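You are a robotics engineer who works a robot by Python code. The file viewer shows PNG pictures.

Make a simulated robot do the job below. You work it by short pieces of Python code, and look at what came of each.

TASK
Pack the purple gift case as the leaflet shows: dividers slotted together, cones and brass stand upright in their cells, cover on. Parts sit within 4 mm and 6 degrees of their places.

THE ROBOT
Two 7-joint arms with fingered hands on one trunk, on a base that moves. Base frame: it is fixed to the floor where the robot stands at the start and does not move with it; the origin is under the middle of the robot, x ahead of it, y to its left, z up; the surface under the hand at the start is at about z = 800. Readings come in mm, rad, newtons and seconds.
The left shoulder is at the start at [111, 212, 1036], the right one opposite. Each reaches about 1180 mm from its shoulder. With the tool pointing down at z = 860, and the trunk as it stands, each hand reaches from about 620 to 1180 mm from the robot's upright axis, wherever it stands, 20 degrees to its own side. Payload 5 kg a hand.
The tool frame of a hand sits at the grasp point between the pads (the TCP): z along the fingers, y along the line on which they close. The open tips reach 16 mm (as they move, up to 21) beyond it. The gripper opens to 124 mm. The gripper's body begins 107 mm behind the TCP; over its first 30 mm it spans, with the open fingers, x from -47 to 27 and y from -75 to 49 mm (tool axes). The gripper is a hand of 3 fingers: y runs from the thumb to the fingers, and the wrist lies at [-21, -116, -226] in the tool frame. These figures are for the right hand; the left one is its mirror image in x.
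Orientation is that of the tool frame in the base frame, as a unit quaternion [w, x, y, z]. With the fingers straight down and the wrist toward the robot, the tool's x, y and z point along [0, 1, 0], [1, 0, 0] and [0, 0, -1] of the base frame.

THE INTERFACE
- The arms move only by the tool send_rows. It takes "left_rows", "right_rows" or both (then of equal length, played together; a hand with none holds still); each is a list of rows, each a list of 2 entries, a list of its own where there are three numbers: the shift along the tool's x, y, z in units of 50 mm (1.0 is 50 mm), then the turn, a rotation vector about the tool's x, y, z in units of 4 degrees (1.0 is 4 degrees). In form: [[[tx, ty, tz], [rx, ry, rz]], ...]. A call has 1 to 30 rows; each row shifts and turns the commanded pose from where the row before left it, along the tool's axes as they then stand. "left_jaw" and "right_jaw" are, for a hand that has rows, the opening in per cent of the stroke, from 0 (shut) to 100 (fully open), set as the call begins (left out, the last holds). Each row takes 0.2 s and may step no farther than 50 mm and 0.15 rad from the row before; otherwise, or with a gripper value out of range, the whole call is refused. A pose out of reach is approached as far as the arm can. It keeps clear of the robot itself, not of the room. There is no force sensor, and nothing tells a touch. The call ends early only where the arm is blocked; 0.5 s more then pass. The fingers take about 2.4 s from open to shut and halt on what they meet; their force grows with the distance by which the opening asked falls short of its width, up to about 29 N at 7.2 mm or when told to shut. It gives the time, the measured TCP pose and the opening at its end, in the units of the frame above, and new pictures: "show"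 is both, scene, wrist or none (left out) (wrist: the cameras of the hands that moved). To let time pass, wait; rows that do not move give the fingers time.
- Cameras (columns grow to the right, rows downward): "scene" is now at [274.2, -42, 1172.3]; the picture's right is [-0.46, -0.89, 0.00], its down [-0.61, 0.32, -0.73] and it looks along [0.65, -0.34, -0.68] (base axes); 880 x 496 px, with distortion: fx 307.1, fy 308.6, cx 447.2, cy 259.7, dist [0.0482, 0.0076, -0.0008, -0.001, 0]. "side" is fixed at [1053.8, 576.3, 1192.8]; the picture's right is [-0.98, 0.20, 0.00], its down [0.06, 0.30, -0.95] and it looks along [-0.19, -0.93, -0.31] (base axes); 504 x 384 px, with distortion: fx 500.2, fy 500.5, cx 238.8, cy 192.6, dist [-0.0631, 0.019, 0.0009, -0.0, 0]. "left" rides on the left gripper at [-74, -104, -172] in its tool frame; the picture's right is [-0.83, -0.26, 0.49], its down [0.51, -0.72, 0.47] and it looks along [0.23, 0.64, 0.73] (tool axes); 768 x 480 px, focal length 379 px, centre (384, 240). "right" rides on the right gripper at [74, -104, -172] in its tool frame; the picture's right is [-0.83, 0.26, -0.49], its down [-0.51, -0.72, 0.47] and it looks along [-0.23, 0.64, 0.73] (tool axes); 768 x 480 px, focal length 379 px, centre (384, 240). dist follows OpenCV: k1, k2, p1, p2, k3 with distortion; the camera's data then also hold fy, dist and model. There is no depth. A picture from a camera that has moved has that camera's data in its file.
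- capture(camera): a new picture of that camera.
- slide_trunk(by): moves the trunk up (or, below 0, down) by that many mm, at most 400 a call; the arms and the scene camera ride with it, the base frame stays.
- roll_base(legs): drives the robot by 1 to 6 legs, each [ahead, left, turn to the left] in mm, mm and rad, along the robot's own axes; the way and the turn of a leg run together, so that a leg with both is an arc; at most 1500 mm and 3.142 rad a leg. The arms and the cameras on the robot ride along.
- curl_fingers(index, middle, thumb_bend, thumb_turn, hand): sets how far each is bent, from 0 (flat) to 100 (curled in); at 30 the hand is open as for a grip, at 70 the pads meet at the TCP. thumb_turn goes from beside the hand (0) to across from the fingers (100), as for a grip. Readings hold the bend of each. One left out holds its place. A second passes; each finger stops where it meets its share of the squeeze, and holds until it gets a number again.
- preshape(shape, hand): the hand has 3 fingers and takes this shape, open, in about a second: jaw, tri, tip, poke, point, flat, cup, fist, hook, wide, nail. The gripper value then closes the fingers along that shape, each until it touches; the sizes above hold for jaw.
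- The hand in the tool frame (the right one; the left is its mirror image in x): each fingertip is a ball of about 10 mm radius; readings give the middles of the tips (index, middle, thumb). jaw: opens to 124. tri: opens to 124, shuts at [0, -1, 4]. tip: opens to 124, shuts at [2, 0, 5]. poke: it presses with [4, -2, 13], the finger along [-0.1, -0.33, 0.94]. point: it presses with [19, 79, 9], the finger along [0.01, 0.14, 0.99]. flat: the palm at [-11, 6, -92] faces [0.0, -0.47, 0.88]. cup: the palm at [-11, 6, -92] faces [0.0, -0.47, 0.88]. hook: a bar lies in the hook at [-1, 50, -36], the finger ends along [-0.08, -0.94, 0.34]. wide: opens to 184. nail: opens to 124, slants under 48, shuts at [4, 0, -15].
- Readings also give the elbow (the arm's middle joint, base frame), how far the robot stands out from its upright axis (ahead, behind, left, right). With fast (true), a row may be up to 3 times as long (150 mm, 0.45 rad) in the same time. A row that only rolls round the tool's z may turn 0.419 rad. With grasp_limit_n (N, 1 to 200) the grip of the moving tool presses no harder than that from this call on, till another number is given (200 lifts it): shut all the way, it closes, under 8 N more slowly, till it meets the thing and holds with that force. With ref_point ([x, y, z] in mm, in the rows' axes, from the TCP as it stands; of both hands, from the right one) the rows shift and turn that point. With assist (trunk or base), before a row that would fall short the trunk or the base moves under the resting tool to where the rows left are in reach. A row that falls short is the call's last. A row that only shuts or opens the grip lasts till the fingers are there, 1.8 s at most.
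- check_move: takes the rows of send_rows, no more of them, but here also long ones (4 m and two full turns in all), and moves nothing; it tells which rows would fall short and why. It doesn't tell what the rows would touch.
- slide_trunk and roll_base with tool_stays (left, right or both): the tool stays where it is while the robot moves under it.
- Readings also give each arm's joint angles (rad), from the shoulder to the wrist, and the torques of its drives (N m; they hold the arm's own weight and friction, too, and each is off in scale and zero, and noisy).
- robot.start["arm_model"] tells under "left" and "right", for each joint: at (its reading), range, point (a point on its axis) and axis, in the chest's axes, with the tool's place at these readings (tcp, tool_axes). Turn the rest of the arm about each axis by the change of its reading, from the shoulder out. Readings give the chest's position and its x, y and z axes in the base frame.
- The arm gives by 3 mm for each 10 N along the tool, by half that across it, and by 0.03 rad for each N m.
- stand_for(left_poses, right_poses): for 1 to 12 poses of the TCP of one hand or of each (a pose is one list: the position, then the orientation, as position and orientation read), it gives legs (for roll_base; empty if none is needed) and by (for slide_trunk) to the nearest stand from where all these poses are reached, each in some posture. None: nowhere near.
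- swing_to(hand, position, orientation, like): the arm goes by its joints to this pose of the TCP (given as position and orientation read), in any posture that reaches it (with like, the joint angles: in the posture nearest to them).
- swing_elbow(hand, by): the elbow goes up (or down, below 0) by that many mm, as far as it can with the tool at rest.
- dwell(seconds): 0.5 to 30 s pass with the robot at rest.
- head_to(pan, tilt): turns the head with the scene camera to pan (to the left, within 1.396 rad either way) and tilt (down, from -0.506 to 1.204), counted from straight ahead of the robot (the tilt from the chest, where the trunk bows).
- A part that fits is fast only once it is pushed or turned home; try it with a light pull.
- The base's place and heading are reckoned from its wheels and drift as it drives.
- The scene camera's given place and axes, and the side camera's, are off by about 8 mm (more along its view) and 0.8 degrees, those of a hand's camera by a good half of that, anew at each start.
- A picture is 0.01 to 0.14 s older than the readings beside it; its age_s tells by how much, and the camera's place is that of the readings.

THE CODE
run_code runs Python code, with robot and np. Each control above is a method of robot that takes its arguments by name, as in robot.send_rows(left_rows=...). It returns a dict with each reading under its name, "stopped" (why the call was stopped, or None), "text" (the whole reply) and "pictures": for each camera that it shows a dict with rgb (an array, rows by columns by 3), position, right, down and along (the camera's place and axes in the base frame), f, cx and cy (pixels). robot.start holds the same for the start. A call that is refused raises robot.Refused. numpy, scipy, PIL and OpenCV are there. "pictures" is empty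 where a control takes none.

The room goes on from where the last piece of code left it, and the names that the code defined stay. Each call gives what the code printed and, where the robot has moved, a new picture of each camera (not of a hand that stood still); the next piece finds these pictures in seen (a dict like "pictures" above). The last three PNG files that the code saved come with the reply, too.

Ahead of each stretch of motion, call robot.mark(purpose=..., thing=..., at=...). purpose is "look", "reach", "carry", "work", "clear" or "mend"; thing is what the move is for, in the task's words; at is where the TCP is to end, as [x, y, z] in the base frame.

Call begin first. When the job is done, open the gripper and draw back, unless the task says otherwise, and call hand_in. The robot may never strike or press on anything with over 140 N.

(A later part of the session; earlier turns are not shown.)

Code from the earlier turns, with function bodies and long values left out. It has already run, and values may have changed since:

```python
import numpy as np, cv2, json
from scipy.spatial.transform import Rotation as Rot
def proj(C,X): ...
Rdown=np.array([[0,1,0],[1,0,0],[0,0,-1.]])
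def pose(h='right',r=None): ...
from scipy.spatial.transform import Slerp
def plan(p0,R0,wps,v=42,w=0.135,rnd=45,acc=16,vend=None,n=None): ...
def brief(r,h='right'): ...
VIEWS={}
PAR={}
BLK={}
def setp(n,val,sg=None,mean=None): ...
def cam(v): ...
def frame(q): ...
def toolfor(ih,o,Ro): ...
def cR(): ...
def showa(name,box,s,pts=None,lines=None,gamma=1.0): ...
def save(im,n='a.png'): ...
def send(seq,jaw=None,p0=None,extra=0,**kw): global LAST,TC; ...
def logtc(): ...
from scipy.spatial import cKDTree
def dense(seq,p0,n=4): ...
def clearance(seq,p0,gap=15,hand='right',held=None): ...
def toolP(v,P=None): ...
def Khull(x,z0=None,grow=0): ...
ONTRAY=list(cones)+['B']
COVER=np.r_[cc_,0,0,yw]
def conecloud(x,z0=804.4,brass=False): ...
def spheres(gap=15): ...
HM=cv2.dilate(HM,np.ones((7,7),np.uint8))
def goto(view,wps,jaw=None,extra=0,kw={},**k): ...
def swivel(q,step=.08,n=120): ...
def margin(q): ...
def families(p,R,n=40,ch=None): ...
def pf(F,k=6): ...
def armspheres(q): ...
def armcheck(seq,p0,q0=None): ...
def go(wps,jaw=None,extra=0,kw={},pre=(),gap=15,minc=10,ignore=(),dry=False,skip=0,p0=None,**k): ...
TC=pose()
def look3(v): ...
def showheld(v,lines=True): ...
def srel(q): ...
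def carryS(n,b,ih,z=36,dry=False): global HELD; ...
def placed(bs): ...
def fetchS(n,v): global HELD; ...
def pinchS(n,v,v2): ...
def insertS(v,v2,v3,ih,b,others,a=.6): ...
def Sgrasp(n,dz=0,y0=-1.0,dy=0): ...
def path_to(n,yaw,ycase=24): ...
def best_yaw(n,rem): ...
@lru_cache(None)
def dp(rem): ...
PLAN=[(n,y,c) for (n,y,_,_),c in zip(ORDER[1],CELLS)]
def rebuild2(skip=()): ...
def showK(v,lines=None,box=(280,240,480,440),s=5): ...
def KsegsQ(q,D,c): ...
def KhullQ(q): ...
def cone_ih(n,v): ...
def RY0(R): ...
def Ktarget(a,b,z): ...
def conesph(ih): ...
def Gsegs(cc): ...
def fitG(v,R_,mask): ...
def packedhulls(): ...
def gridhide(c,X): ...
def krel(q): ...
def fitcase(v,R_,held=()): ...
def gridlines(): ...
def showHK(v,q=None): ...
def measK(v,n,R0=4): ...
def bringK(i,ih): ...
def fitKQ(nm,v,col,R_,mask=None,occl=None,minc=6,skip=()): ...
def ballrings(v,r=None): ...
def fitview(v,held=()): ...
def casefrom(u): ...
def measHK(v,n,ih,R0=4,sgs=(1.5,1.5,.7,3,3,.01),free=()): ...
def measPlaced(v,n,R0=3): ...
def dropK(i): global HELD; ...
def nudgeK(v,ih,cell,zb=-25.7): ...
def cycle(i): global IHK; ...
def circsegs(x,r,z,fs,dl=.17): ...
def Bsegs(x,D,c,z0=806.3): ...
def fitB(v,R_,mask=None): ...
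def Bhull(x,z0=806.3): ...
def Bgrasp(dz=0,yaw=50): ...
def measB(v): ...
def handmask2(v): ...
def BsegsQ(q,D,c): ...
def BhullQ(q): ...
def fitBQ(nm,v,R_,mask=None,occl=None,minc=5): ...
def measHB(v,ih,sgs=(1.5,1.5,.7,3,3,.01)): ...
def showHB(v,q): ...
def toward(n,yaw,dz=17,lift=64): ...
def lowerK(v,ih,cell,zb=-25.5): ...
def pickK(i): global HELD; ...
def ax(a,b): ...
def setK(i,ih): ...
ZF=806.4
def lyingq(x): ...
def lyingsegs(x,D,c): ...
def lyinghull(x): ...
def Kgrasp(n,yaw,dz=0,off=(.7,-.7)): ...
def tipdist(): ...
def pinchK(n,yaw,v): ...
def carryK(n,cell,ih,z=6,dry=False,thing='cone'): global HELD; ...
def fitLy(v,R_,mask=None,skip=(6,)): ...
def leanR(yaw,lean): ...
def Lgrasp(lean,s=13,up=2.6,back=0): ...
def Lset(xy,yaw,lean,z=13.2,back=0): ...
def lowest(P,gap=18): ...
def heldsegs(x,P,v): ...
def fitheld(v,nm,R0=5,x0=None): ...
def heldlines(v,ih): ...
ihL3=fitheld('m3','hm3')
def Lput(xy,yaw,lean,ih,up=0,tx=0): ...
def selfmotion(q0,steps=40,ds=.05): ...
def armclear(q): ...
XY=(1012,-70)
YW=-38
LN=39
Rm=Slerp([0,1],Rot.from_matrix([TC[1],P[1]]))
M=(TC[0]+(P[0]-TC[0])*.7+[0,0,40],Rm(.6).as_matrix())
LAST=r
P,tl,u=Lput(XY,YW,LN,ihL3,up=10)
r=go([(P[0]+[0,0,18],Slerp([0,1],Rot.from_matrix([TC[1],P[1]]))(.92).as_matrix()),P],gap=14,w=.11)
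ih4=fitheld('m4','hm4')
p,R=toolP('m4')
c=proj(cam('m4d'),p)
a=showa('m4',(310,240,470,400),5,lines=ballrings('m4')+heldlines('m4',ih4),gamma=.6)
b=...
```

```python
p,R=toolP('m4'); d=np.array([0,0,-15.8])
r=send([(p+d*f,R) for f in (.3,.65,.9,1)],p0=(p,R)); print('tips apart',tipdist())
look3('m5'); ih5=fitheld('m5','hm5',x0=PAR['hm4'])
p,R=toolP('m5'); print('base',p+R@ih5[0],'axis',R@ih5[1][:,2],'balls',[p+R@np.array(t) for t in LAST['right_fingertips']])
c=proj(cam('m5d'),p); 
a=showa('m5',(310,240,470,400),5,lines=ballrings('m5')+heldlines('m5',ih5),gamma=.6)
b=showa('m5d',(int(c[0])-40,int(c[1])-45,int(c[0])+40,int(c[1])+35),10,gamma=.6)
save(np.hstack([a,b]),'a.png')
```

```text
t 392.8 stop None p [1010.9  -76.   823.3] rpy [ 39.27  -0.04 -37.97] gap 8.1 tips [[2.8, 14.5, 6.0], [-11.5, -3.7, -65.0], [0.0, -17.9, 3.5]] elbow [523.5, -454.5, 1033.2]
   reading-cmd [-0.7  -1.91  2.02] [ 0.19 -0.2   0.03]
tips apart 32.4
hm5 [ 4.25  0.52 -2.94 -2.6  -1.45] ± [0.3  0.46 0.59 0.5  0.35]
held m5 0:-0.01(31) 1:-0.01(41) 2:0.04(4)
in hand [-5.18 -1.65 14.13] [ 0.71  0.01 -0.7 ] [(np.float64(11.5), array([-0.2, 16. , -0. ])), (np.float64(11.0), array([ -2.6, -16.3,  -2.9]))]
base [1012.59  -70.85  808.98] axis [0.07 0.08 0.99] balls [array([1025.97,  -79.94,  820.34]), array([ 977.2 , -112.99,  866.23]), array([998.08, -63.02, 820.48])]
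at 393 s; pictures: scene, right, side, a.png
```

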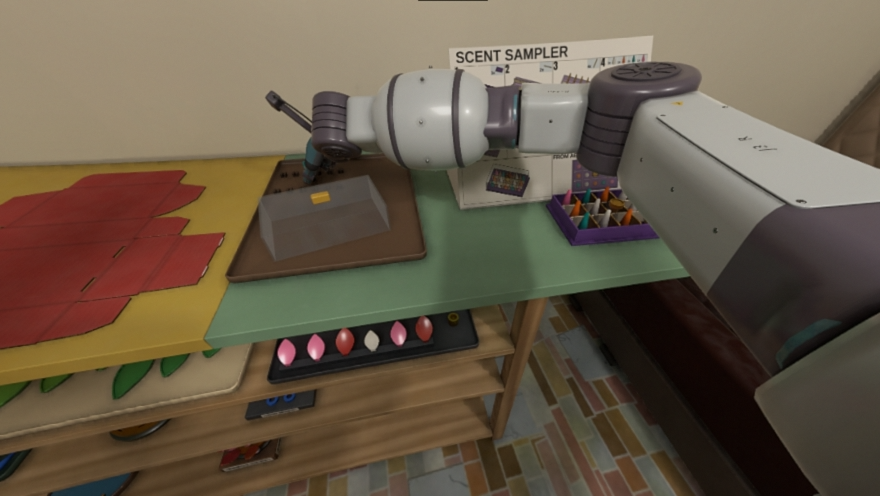

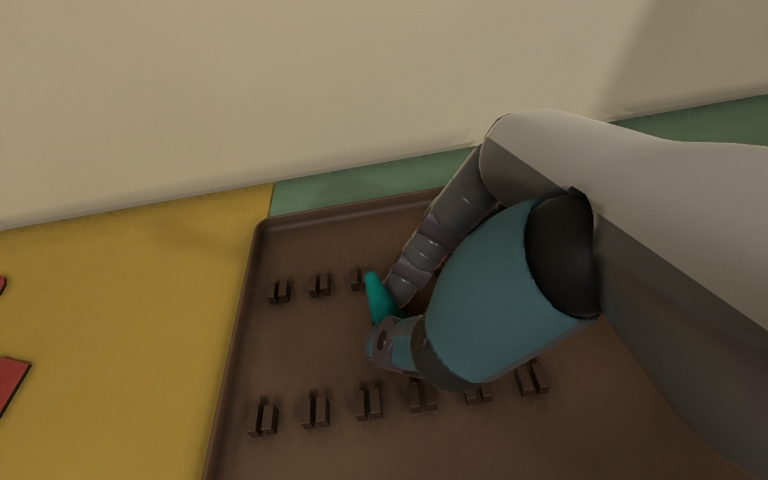

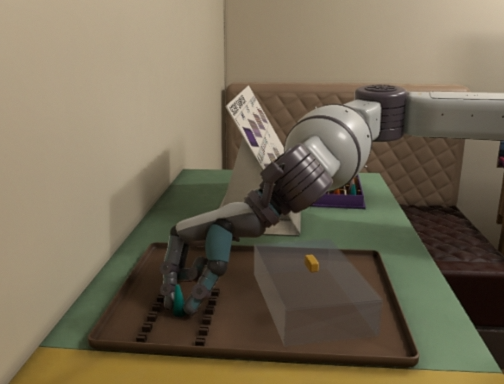

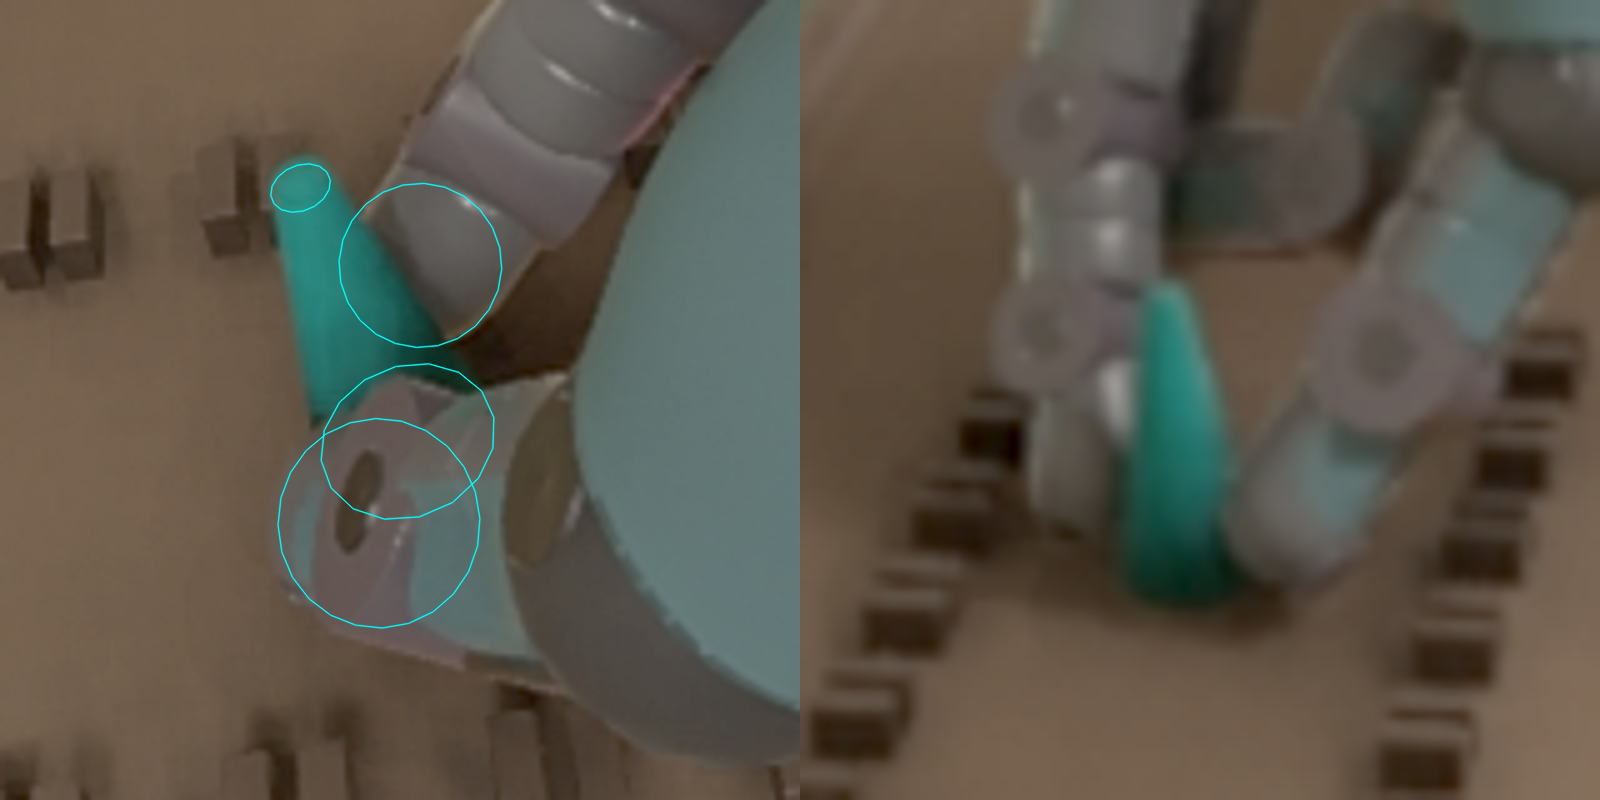

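```python
p,R=TC
r=send([(p+[0,0,-2.2],R)])
look3('m6'); ih6=fitheld('m6','hm6',x0=PAR['hm5']); p,R=toolP('m6'); print('base',p+R@ih6[0],'axis',R@ih6[1][:,2])
r=send([TC],jaw=20); HELD=None
look3('m7'); p,R=toolP('m7')
for k in [k for k in BLK if k[0]=='kT1']: BLK.pop(k)
setp('kT1',(p+R@ih6[0])[:2]); ONTRAY.append('T1')
c=proj(cam('m7d'),p)
a=showa('m7',(310,240,470,400),5,lines=ballrings('m7')+Khull(PAR['kT1']),gamma=.6)
b=showa('m7d',(int(c[0])-40,int(c[1])-45,int(c[0])+40,int(c[1])+35),10,gamma=.6)
save(np.hstack([a,b]),'a.png')
```

```text
t 393.2 stop None p [1011.2  -75.3  820.3] rpy [ 39.27  -0.04 -37.97] gap 8.1 tips [[2.8, 14.5, 6.0], [-11.5, -3.7, -65.0], [0.0, -17.9, 3.5]] elbow [524.9, -452.5, 1027.2]
   reading-cmd [-0.4  -1.21  1.22] [ 0.19 -0.2   0.03]
hm6 [ 3.81  0.16 -2.37 -1.27 -1.15] ± [0.31 0.47 0.59 0.61 0.37]
held m6 0:0.02(29) 1:0.02(40) 2:0.00(4)
in hand [-5.62 -2.   14.7 ] [ 0.71  0.03 -0.7 ] [(np.float64(12.6), array([-0.6, 16.1,  0.1])), (np.float64(11.3), array([ -2.5, -16.3,  -3.3]))]
base [1014.07  -68.51  805.6 ] axis [0.09 0.07 0.99]
t 394.7 stop None p [1011.1  -75.2  820.1] rpy [ 39.27  -0.04 -37.97] gap 32.0 tips [[1.9, 23.0, 4.7], [-11.4, -5.2, -58.3], [-0.1, -27.4, 2.9]] elbow [524.9, -452.5, 1027.2]
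   reading-cmd [-0.5  -1.11  1.02] [ 0.19 -0.2   0.03]
at 395 s; pictures: scene, right, side, a.png
```

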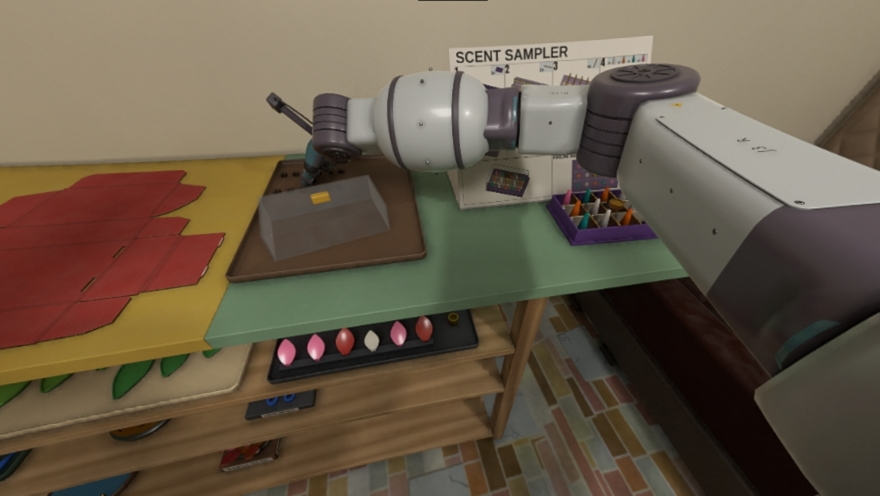

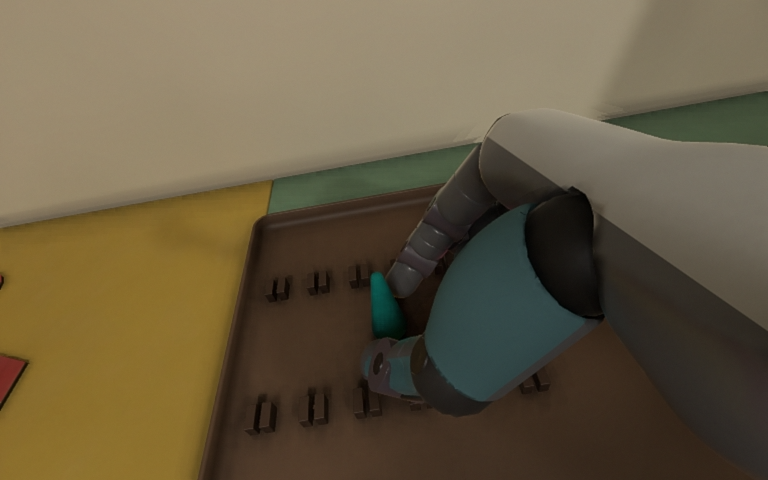

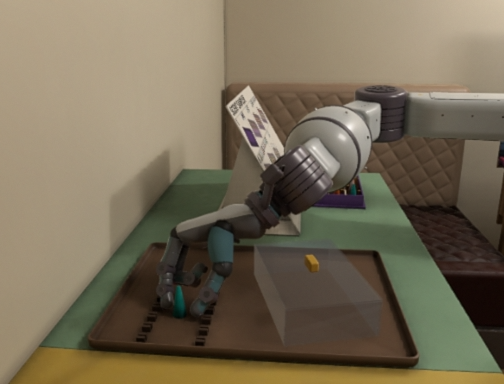

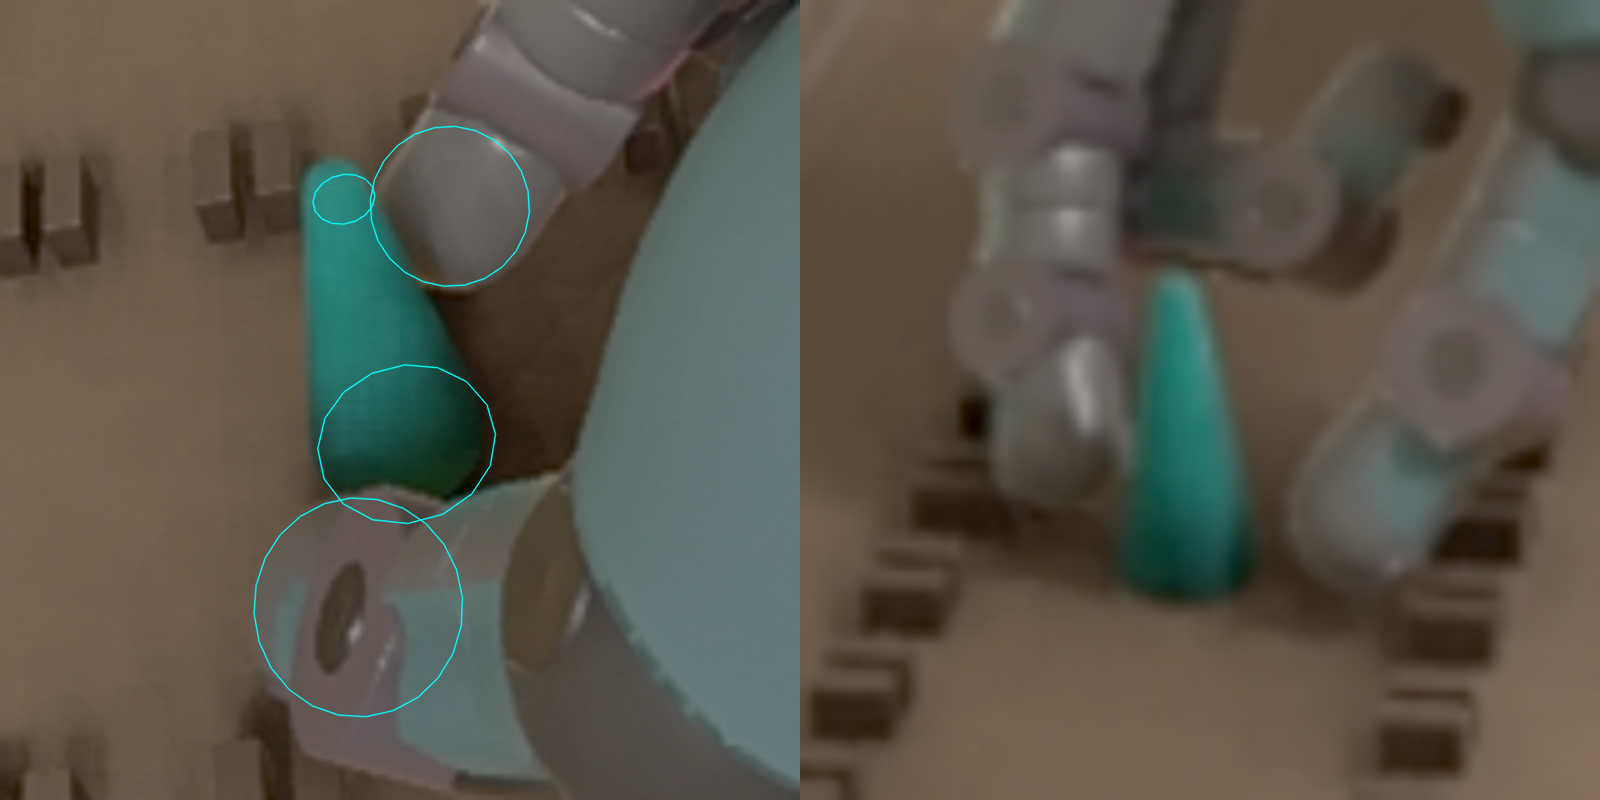

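```python
e=measK('m8','T1',R0=5)
rebuild2(skip=('T1',))
p0=toolP('m8')
for yw in (-38,-20,-5,10):
    G=Kgrasp('T1',yw); seq=plan(*p0,[G],v=14,acc=8,w=.11); a=armcheck(seq,p0)
    T=cKDTree(conecloud(PAR['kT1'])); S=spheres(30); cl=min((T.query(pp_+S[:,:3]@RR.T)[0]-S[:,3]).min() for pp_,RR in dense(seq,p0))
    ih=(G[1].T@(np.r_[PAR['kT1'],ZF]-G[0]),G[1].T@RY0(G[1]))
    tp=toolfor(ih,*Ktarget(-40,-40,6)); Rm=Slerp([0,1],Rot.from_matrix([G[1],tp[1]]))
    wps=[(np.r_[G[0][:2],926.],G[1]),(np.array([790,-222,935.]),Rm(.15).as_matrix()),(np.array([645,-355,930.]),Rm(.55).as_matrix()),(tp[0]+[0,0,44]-cR()[:,0]*12,tp[1]),tp]
    s2=plan(*G,wps); b=armcheck(s2,G,a['q']); c=clearance(s2,G,8,held=conesph(ih))
    print(yw,len(seq),round(cl,1),a,'\n    ',len(s2),b,{k:int(v.min()) for k,v in c.items()},Rot.from_matrix(tp[1]@Rdown.T).as_euler('xyz',degrees=True))
```

```text
v:m8 [-0.76 -0.54 -0.51  0.13 -0.06  0.  ] ± [0.49 0.48 0.51 0.13 0.15 0.15]
kT1 [1014.66  -68.8 ] ± [0.59 0.49]
kT1 m8 1:0.07(25) 6:0.00(3)
tip in tool [ 24.91  -0.91 -20.75]
-38 8 5.0 {'near': 'cover', 'clear': 56, 'margin': 0.56, 'err': 0.0, 'dq': 0.1, 'elbow_z': 1031, 'q': array([ 2.4 ,  0.27, -1.79,  1.09,  1.14, -1.44,  1.53])} 
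     23 {'near': 'cover', 'clear': 134, 'margin': 0.23, 'err': 0.0, 'dq': 0.19, 'elbow_z': 971, 'q': array([ 2.71,  1.92, -1.75,  2.  ,  1.75, -1.27, -0.33])} {'leaflet': 73, 'case': 14, 'cover': 29, 'packed': 24, 'wall': 121} [ 0.    0.   24.36]
-20 9 5.0 {'near': 'cover', 'clear': 55, 'margin': 0.55, 'err': 0.0, 'dq': 0.12, 'elbow_z': 1031, 'q': array([ 2.42,  0.35, -1.8 ,  1.18,  1.17, -1.25,  1.28])} 
     23 {'near': 'cover', 'clear': 144, 'margin': 0.22, 'err': 0.0, 'dq': 0.16, 'elbow_z': 969, 'q': array([ 2.73,  1.92, -1.76,  2.  ,  1.74, -1.27, -0.33])} {'leaflet': 73, 'case': 14, 'cover': 29, 'packed': 24, 'wall': 113} [ 0.    0.   24.36]
-5 10 5.0 {'near': 'cover', 'clear': 55, 'margin': 0.55, 'err': 0.0, 'dq': 0.14, 'elbow_z': 1030, 'q': array([ 2.42,  0.4 , -1.8 ,  1.2 ,  1.23, -1.09,  1.03])} 
     23 {'near': 'leaflet', 'clear': 127, 'margin': 0.21, 'err': 0.0, 'dq': 0.14, 'elbow_z': 968, 'q': array([ 2.74,  1.92, -1.76,  2.  ,  1.74, -1.28, -0.33])} {'leaflet': 73, 'case': 14, 'cover': 29, 'packed': 24, 'wall': 110} [ 0.    0.   24.36]
10 12 5.0 {'near': 'cover', 'clear': 55, 'margin': 0.56, 'err': 0.0, 'dq': 0.14, 'elbow_z': 1030, 'q': array([ 2.41,  0.43, -1.79,  1.19,  1.36, -0.96,  0.7 ])} 
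     23 {'near': 'leaflet', 'clear': 108, 'margin': 0.22, 'err': 0.0, 'dq': 0.14, 'elbow_z': 969, 'q': array([ 2.73,  1.92, -1.76,  2.  ,  1.74, -1.27, -0.33])} {'leaflet': 73, 'case': 14, 'cover': 29, 'packed': 24, 'wall': 110} [ 0.    0.   24.36]
at 395 s; pictures: none, as the robot has not moved
```

```python
YG=-20
G=Kgrasp('T1',YG)
robot.mark(purpose='mend',thing='teal cone',at=[float(x) for x in G[0]])
r=goto('m8',[G],v=14,acc=8,w=.11); print(r['right_joint angles'])
e=measK('q13g','T1',R0=6); save(showK('q13g',lines=ballrings('q13g')),'a.png')
```

```text
t 397.2 stop None p [1014.9  -68.2  848.4] rpy [ -0.41   0.01 -19.95] gap 26.7 tips [[1.9, 23.0, 4.7], [-13.3, -4.1, -57.0], [-0.1, -22.7, 3.6]] elbow [567.1, -340.6, 1104.3]
   reading-cmd [-0.27  1.29  2.01] [0.03 0.05 0.07]
[2.4, 0.344, -1.784, 1.169, 1.152, -1.257, 1.276]
v:q13g [-0.15  0.2  -0.03  0.04 -0.07 -0.  ] ± [0.48 0.48 0.51 0.15 0.14 0.15]
kT1 [1015.25  -68.61] ± [0.51 0.52]
kT1 q13g 1:0.14(15) 2:-1.01(3) 3:-0.07(5) 4:0.22(5) 5:0.05(2)
tip in tool [ 0.17  0.52 -4.64]
at 397 s; pictures: scene, right, side, a.png
```

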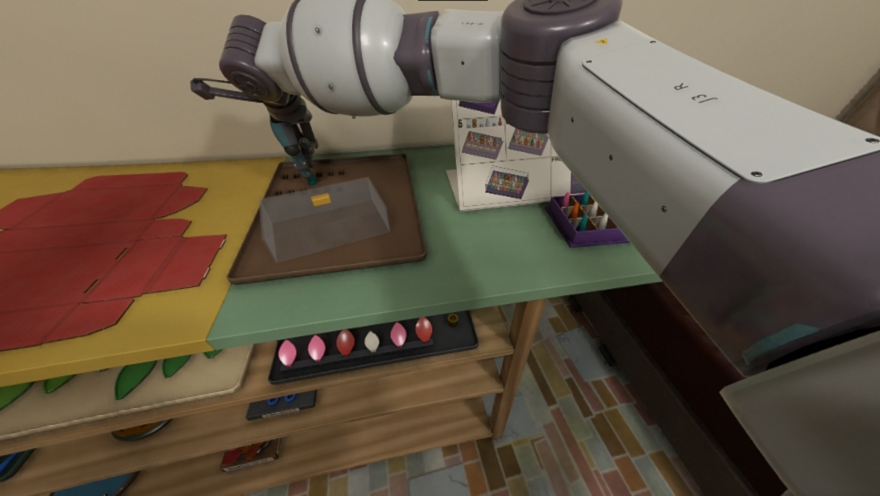

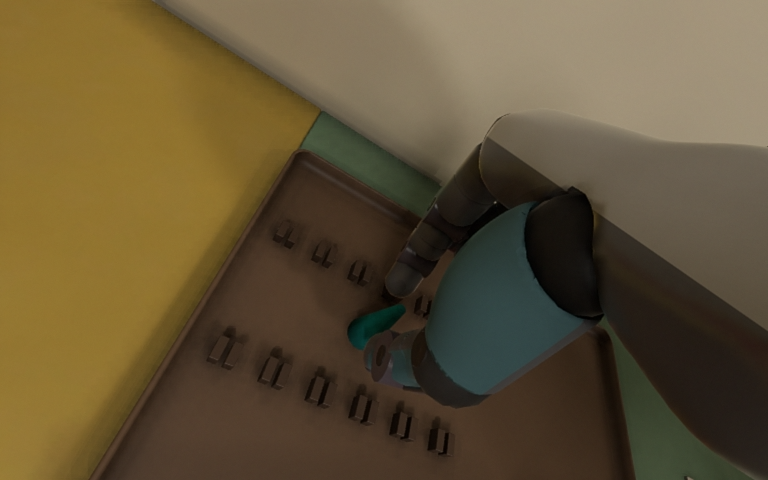

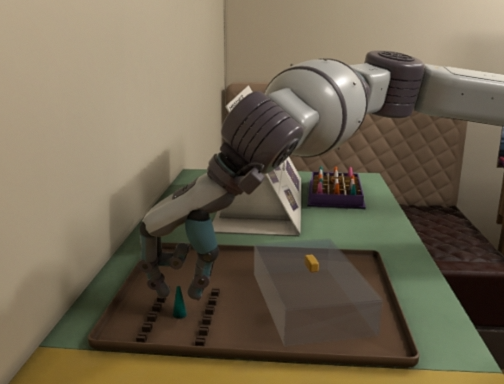

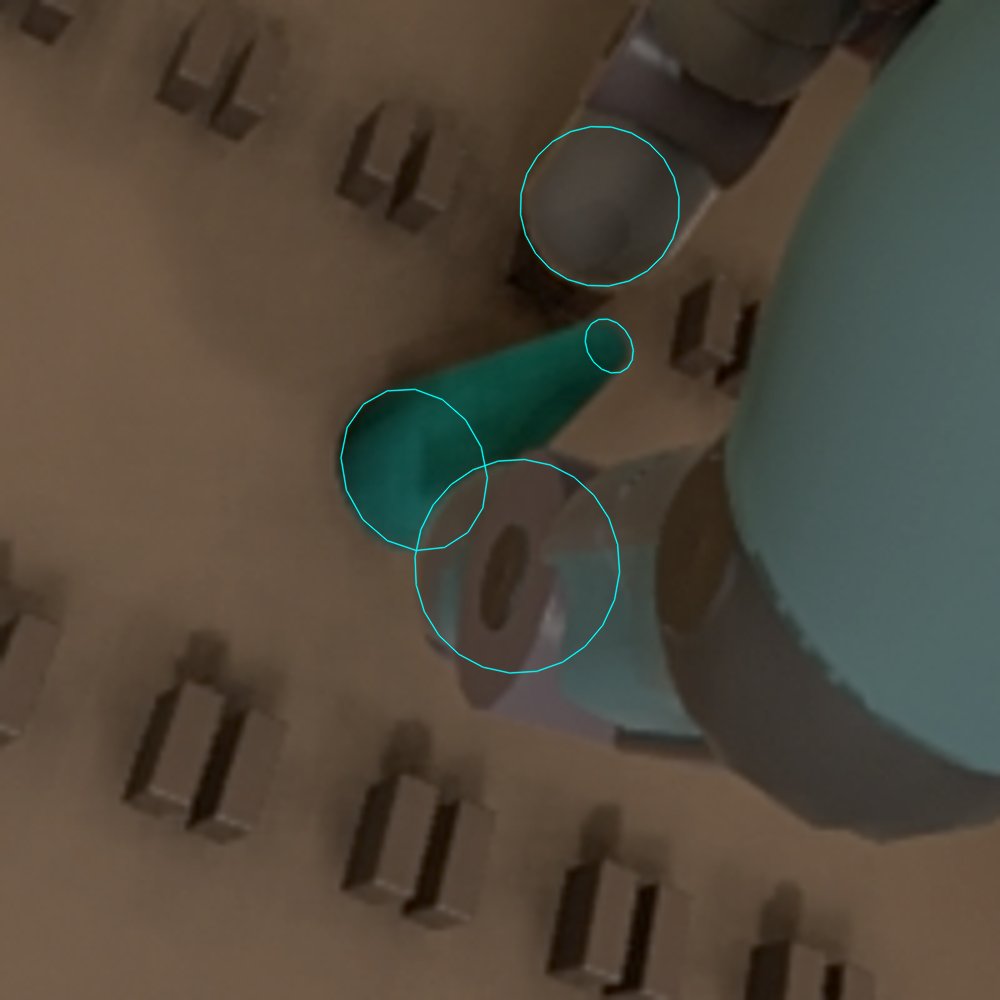

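```python
r=send([TC],jaw=0,grasp_limit_n=3.5)
e=measK('q13b','T1'); print('tips apart',tipdist()); save(showK('q13b',lines=ballrings('q13b'),s=4),'a.png')
ih=cone_ih('T1','q13b'); print(ih[0])
```

```text
t 398.9 stop None p [1012.8  -68.5  848.7] rpy [ -0.23  -0.12 -19.95] gap 4.1 tips [[2.8, 12.6, 4.7], [-12.6, -4.8, -61.6], [-0.1, -12.9, 3.5]] elbow [568.3, -341.1, 1104.8]
   reading-cmd [-2.37  0.99  2.31] [ 0.16 -0.14  0.07]
v:q13b [-0.5   0.17 -0.79  0.13 -0.29  0.  ] ± [0.48 0.48 0.5  0.15 0.14 0.15]
kT1 [1013.88  -68.47] ± [0.51 0.52]
kT1 q13b 1:0.39(16) 2:-1.13(4) 3:-0.22(5) 4:0.44(5) 5:0.28(4)
tip in tool [ 0.14 -0.78 -3.8 ]
tips apart 25.5
[ 0.27 -0.96 41.71]
at 399 s; pictures: scene, right, side, a.png
```

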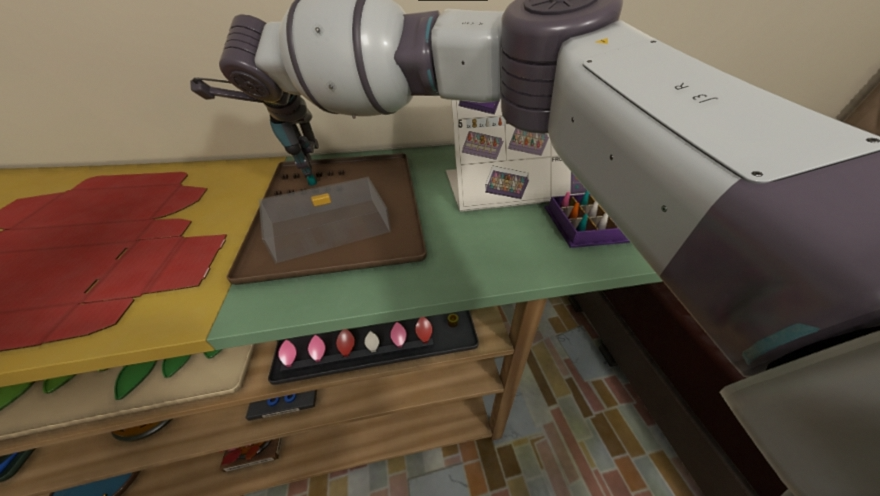

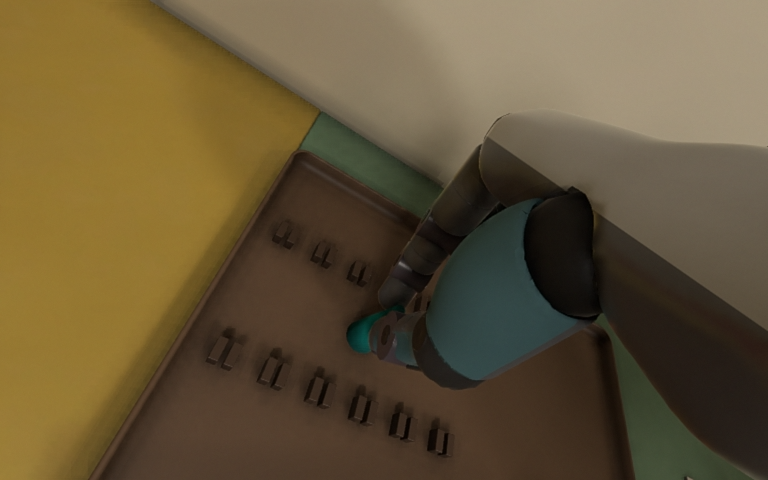

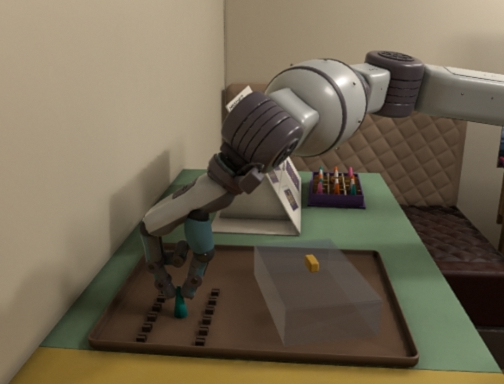

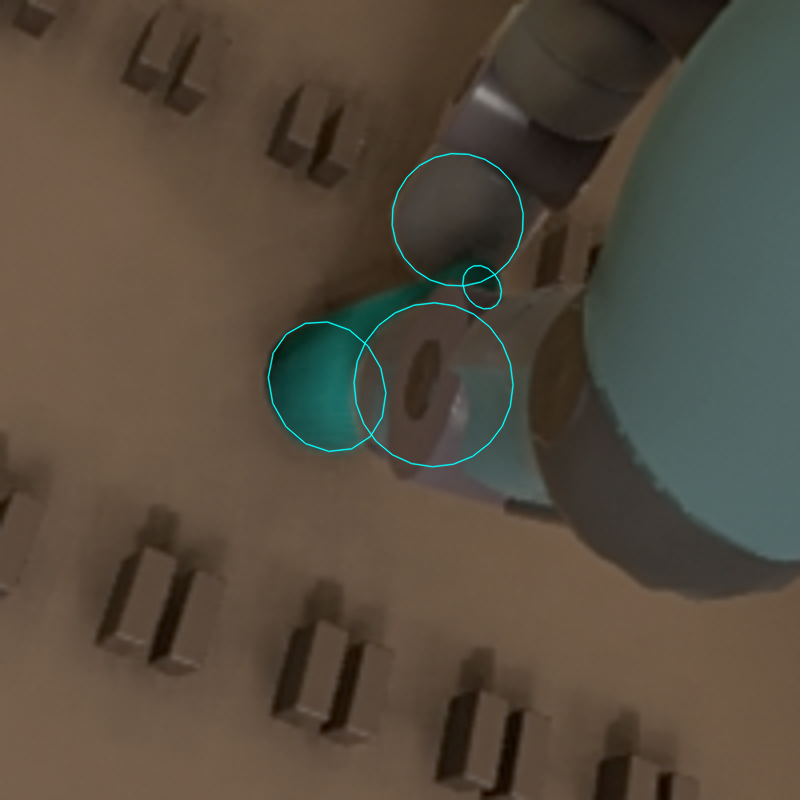

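```python
n,yaw,cell=PLAN[13]; print(PLAN[13])
seq,q=carryK(n,cell,ih,dry=True)
c=clearance(seq,TC,8,held=HELD); assert min(v.min() for v in c.values())>5
robot.mark(purpose='carry',thing='teal cone',at=[float(x) for x in toolfor(ih,*Ktarget(cell[0],cell[1],-25.7))[0]])
r=send(seq[:2]); print('tips apart',tipdist()); assert 21<tipdist()<30 and not r['stopped']
r=send(seq[2:]); print('tips apart',tipdist(),r['right_joint angles']); assert tipdist()>20 and not r['stopped']
logtc(); v='q13c'
look3(v); ih2=measHK(v,n,ih); save(showHK(v),'b.png')
```

```text
('T1', 15, (-40, -40, 'T'))
rows 23 {'leaflet': 73, 'case': 14, 'cover': 28, 'packed': 24, 'wall': 113} 
 arm {'near': 'cover', 'clear': 142, 'margin': 0.24, 'err': 0.0, 'dq': 0.16, 'elbow_z': 972, 'q': array([ 2.71,  1.92, -1.74,  2.01,  1.75, -1.26, -0.33])}
t 399.9 stop None p [1013.7  -68.1  879.5] rpy [ -0.23  -0.12 -19.95] gap 3.1 tips [[2.8, 12.6, 4.7], [-12.2, -3.5, -64.4], [-0.1, -12.9, 3.5]] elbow [564.6, -340.3, 1121.3]
   reading-cmd [-1.47  1.39 -0.24] [ 0.16 -0.14  0.07]
tips apart 25.5
t 404.6 stop None p [ 516.4 -602.5  879. ] rpy [-0.17 -0.38 24.65] gap 2.5 tips [[2.8, 12.6, 4.7], [-12.2, -3.5, -64.4], [-0.1, -12.9, 3.5]] elbow [-10.1, -671.4, 990.9]
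   reading-cmd [ 0.48  0.66 -1.06] [ 0.07 -0.14  0.3 ]
tips apart 25.5 [2.578, 1.916, -1.658, 2.007, 1.775, -1.21, -0.347]
view [-1.18  1.01 -0.7  -0.19 -0.12  0.02] case [ 566.67 -580.02  -20.65] grid n 92 med 0.24
case q13c 0:-0.08(19) 1:0.12(64) 2:0.01(15) 3:-0.20(58) 6:0.19(113) 8:0.24(93) 9:-0.01(50) 10:-0.19(155)
hq13c q13c 1:0.05(33) 2:-0.11(6) 3:-0.01(7) 4:0.14(7) 5:-0.22(5) 6:0.00(2)
rel [-41.27 -37.47   3.65   1.17  -0.18] in hand [ 1.21 -0.57 43.03]
at 405 s; pictures: scene, right, side, b.png
```

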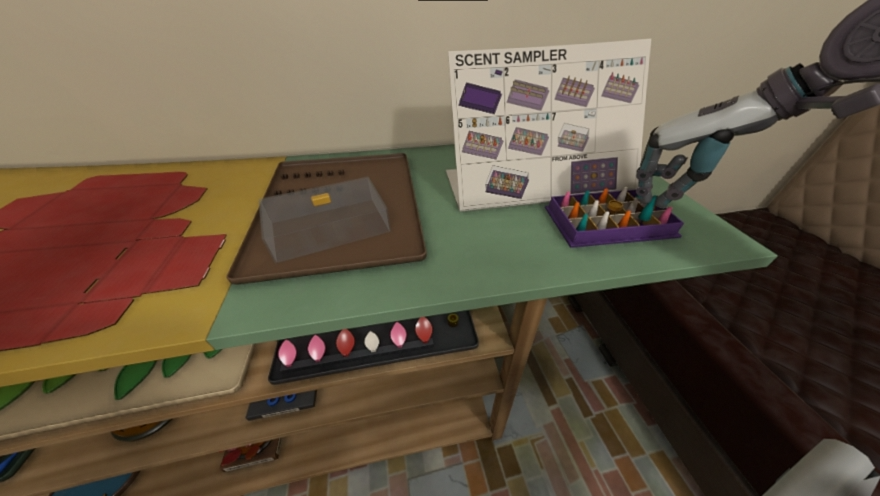

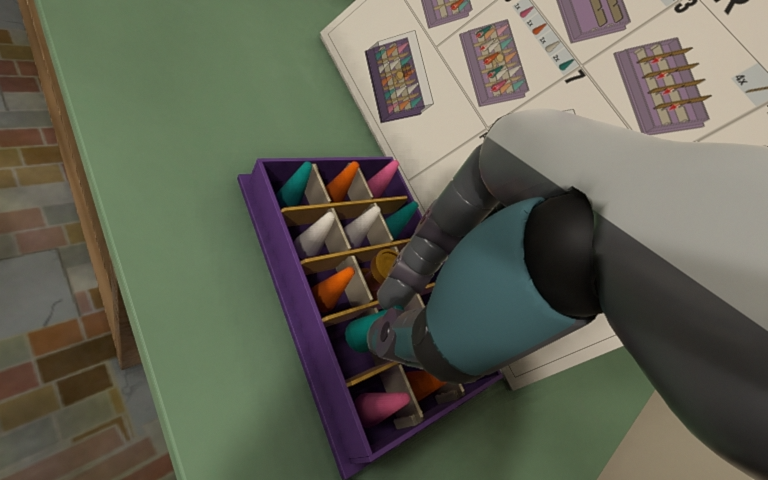

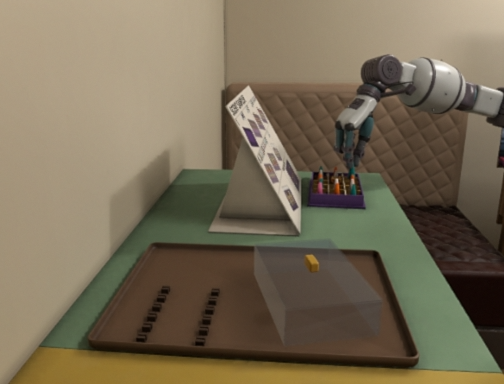

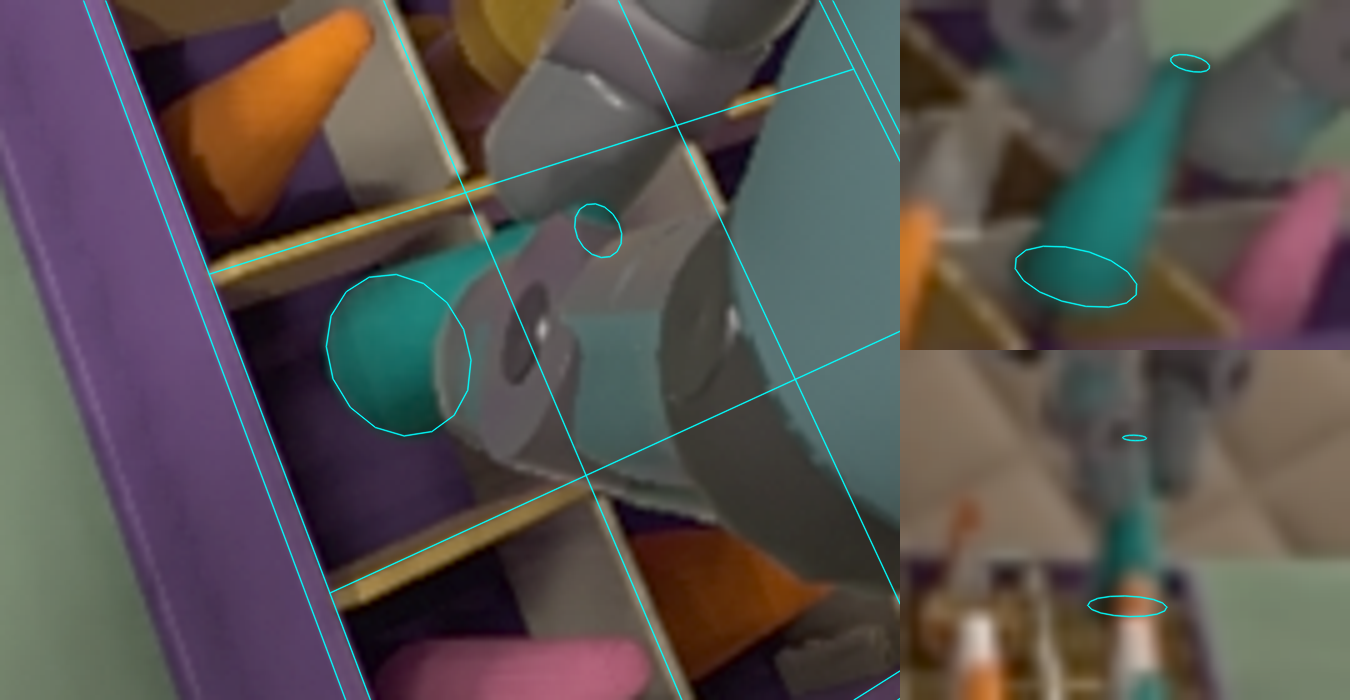

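```python
setK(13,ih2)
```

```text
t 405.9 stop None p [ 515.5 -605.2  851. ] rpy [-1.   -0.78 24.5 ] gap 2.5 tips [[2.8, 12.6, 4.7], [-12.2, -3.5, -64.4], [-0.1, -12.9, 3.5]] elbow [-20.6, -671.3, 989.1]
   reading-cmd [0.32 0.17 0.16] [-0.16 -0.27  0.14]
view [-0.44  0.73 -1.27 -0.14 -0.13 -0.1 ] case [ 566.67 -580.02  -20.65] grid n 85 med 0.3
case q13e 0:0.06(18) 1:0.06(61) 2:0.03(18) 3:-0.15(51) 6:0.20(101) 8:0.33(82) 9:-0.02(45) 10:-0.04(168)
down at [-39.82 -40.97 -24.78   0.28   0.06]
t 407.4 stop None p [ 515.5 -605.2  850.6] rpy [-1.   -0.78 24.5 ] gap 12.5 tips [[2.4, 17.3, 5.5], [-11.5, -4.6, -59.2], [-0.3, -18.8, 3.6]] elbow [-20.6, -671.3, 989.1]
   reading-cmd [ 0.32  0.17 -0.24] [-0.16 -0.27  0.14]
view [-0.71  0.71 -1.18 -0.16 -0.14 -0.11] case [ 566.67 -580.02  -20.65] grid n 79 med 0.29
case q13f 0:0.07(19) 1:0.04(60) 2:0.06(18) 3:-0.15(50) 6:0.19(96) 8:0.35(78) 9:-0.02(44) 10:-0.03(168)
cT1 q13f 1:0.09(38) 6:0.03(4)
cT1 q13fs 0:0.11(5)
placed T1 [-38.51 -41.08 -25.6    0.11  -0.23]
at 407 s; pictures: scene, right, side, c.png
```

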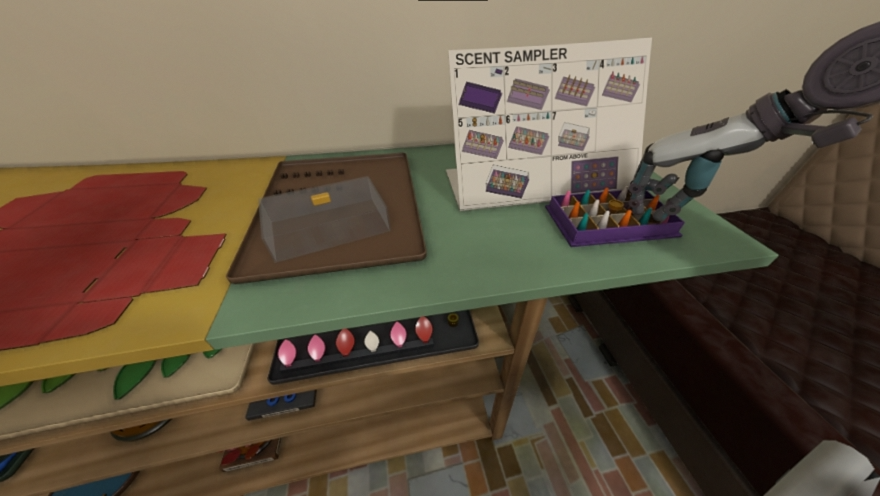

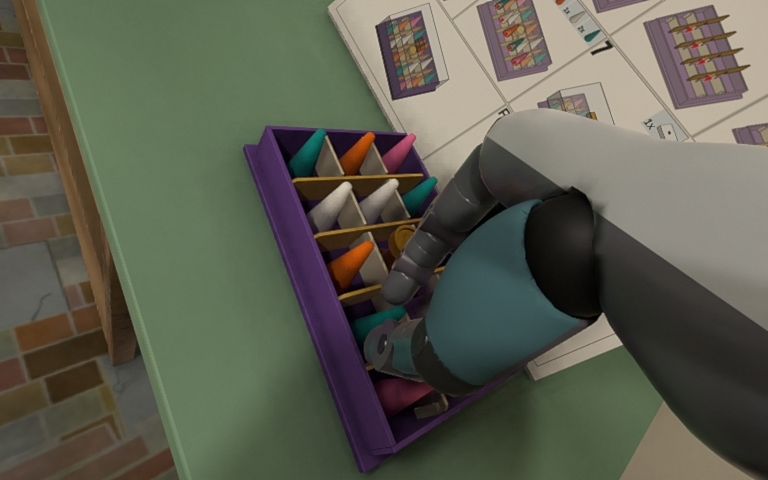

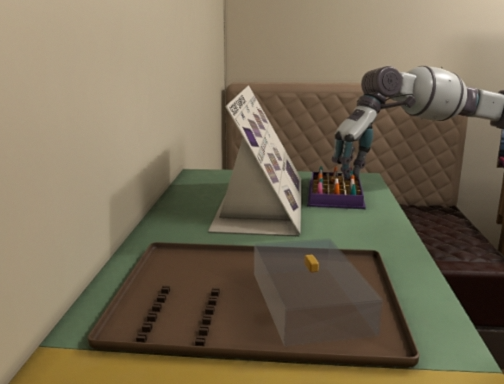

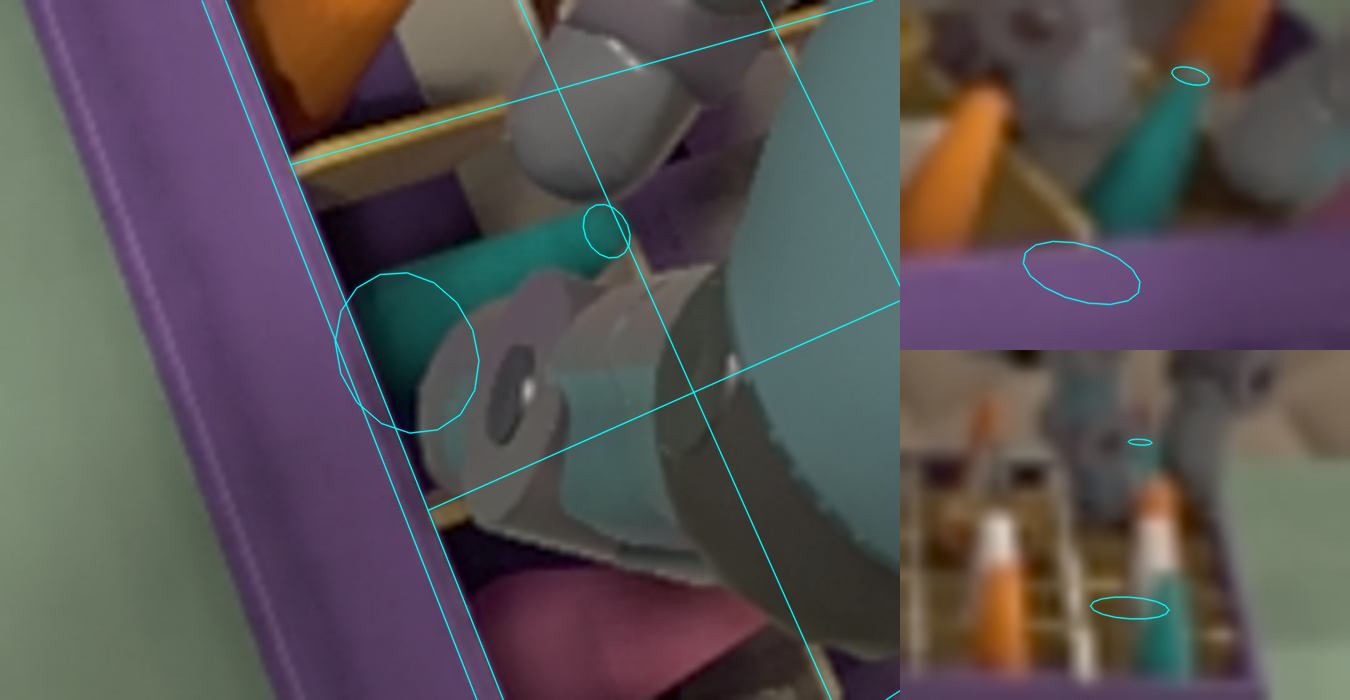

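```python
def coverwire(q,Wd=133,L=213,H=57,kn=(14,32,17)):
    o,R=frame(q); out=[]
    def box(w,l,z0,z1):
        c=np.array([(-w/2,-l/2),(w/2,-l/2),(w/2,l/2),(-w/2,l/2),(-w/2,-l/2)])
        return [np.c_[c,np.full(5,z)] for z in (z0,z1)]+[np.array([[*a,z0],[*a,z1]]) for a in c[:4]]
    return [o+l@R.T for l in box(Wd,L,0,-H)+box(kn[0],kn[1],0,kn[2])]
good=[]
for v,V in VIEWS.items():
    if V['cam']!='right': continue
    try: C=cam(v)
    except Exception as e: continue
    X=np.vstack(coverwire(COVER)); d=(X-C['c'])@C['R'][:,2]
    if d.min()<40: continue
    u=proj(C,X); ins=((u[:,0]>0)&(u[:,0]<768)&(u[:,1]>0)&(u[:,1]<480)); 
    vis=ins.copy(); vis[ins]=HM[u[ins,1].astype(int),u[ins,0].astype(int)]==0
    if vis.mean()>.45: good.append((v,V['r']['time'],round(vis.mean(),2),int(d.mean())))
print(good)
```

```text
[('a1', 3.3, np.float64(0.83), 311), ('a2', 5.4, np.float64(0.78), 253), ('a3', 6.6, np.float64(0.78), 251), ('c1', 24.0, np.float64(0.89), 307), ('c2', 25.5, np.float64(0.83), 279), ('c3', 27.5, np.float64(0.83), 280), ('i1', 88.3, np.float64(0.61), 331), ('i2', 90.7, np.float64(0.69), 330), ('j1', 94.0, np.float64(0.58), 552), ('j2', 95.2, np.float64(0.83), 559), ('j3', 96.6, np.float64(0.47), 546), ('k2', 111.0, np.float64(0.72), 586), ('k3', 112.2, np.float64(0.58), 583), ('k4', 113.2, np.float64(0.83), 591), ('k5', 114.7, np.float64(0.47), 579), ('l2', 128.6, np.float64(0.72), 624), ('l3', 129.7, np.float64(0.47), 612), ('l4', 130.7, np.float64(0.47), 610), ('q4a', 213.5, np.float64(0.61), 133), ('q4b', 215.9, np.float64(0.61), 120), ('r0', 259.2, np.float64(0.72), 172), ('r1', 260.2, np.float64(0.72), 161), ('r2', 261.7, np.float64(0.72), 164), ('r2x', 261.7, np.float64(0.72), 162), ('r3', 262.6, np.float64(0.72), 170)]
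at 407 s; pictures: none, as the robot has not moved
```

```python
save(np.vstack([np.hstack([showa(v,(0,0,768,480),1.2,lines=coverwire(COVER),gamma=.7) for v in vs]) for vs in (('r0','r3'),('q4a','c1'))]),'a.png')
save(showa('r0',(0,0,768,480),2,gamma=.7),'b.png')
```

```text
at 407 s; pictures: a.png, b.png
```

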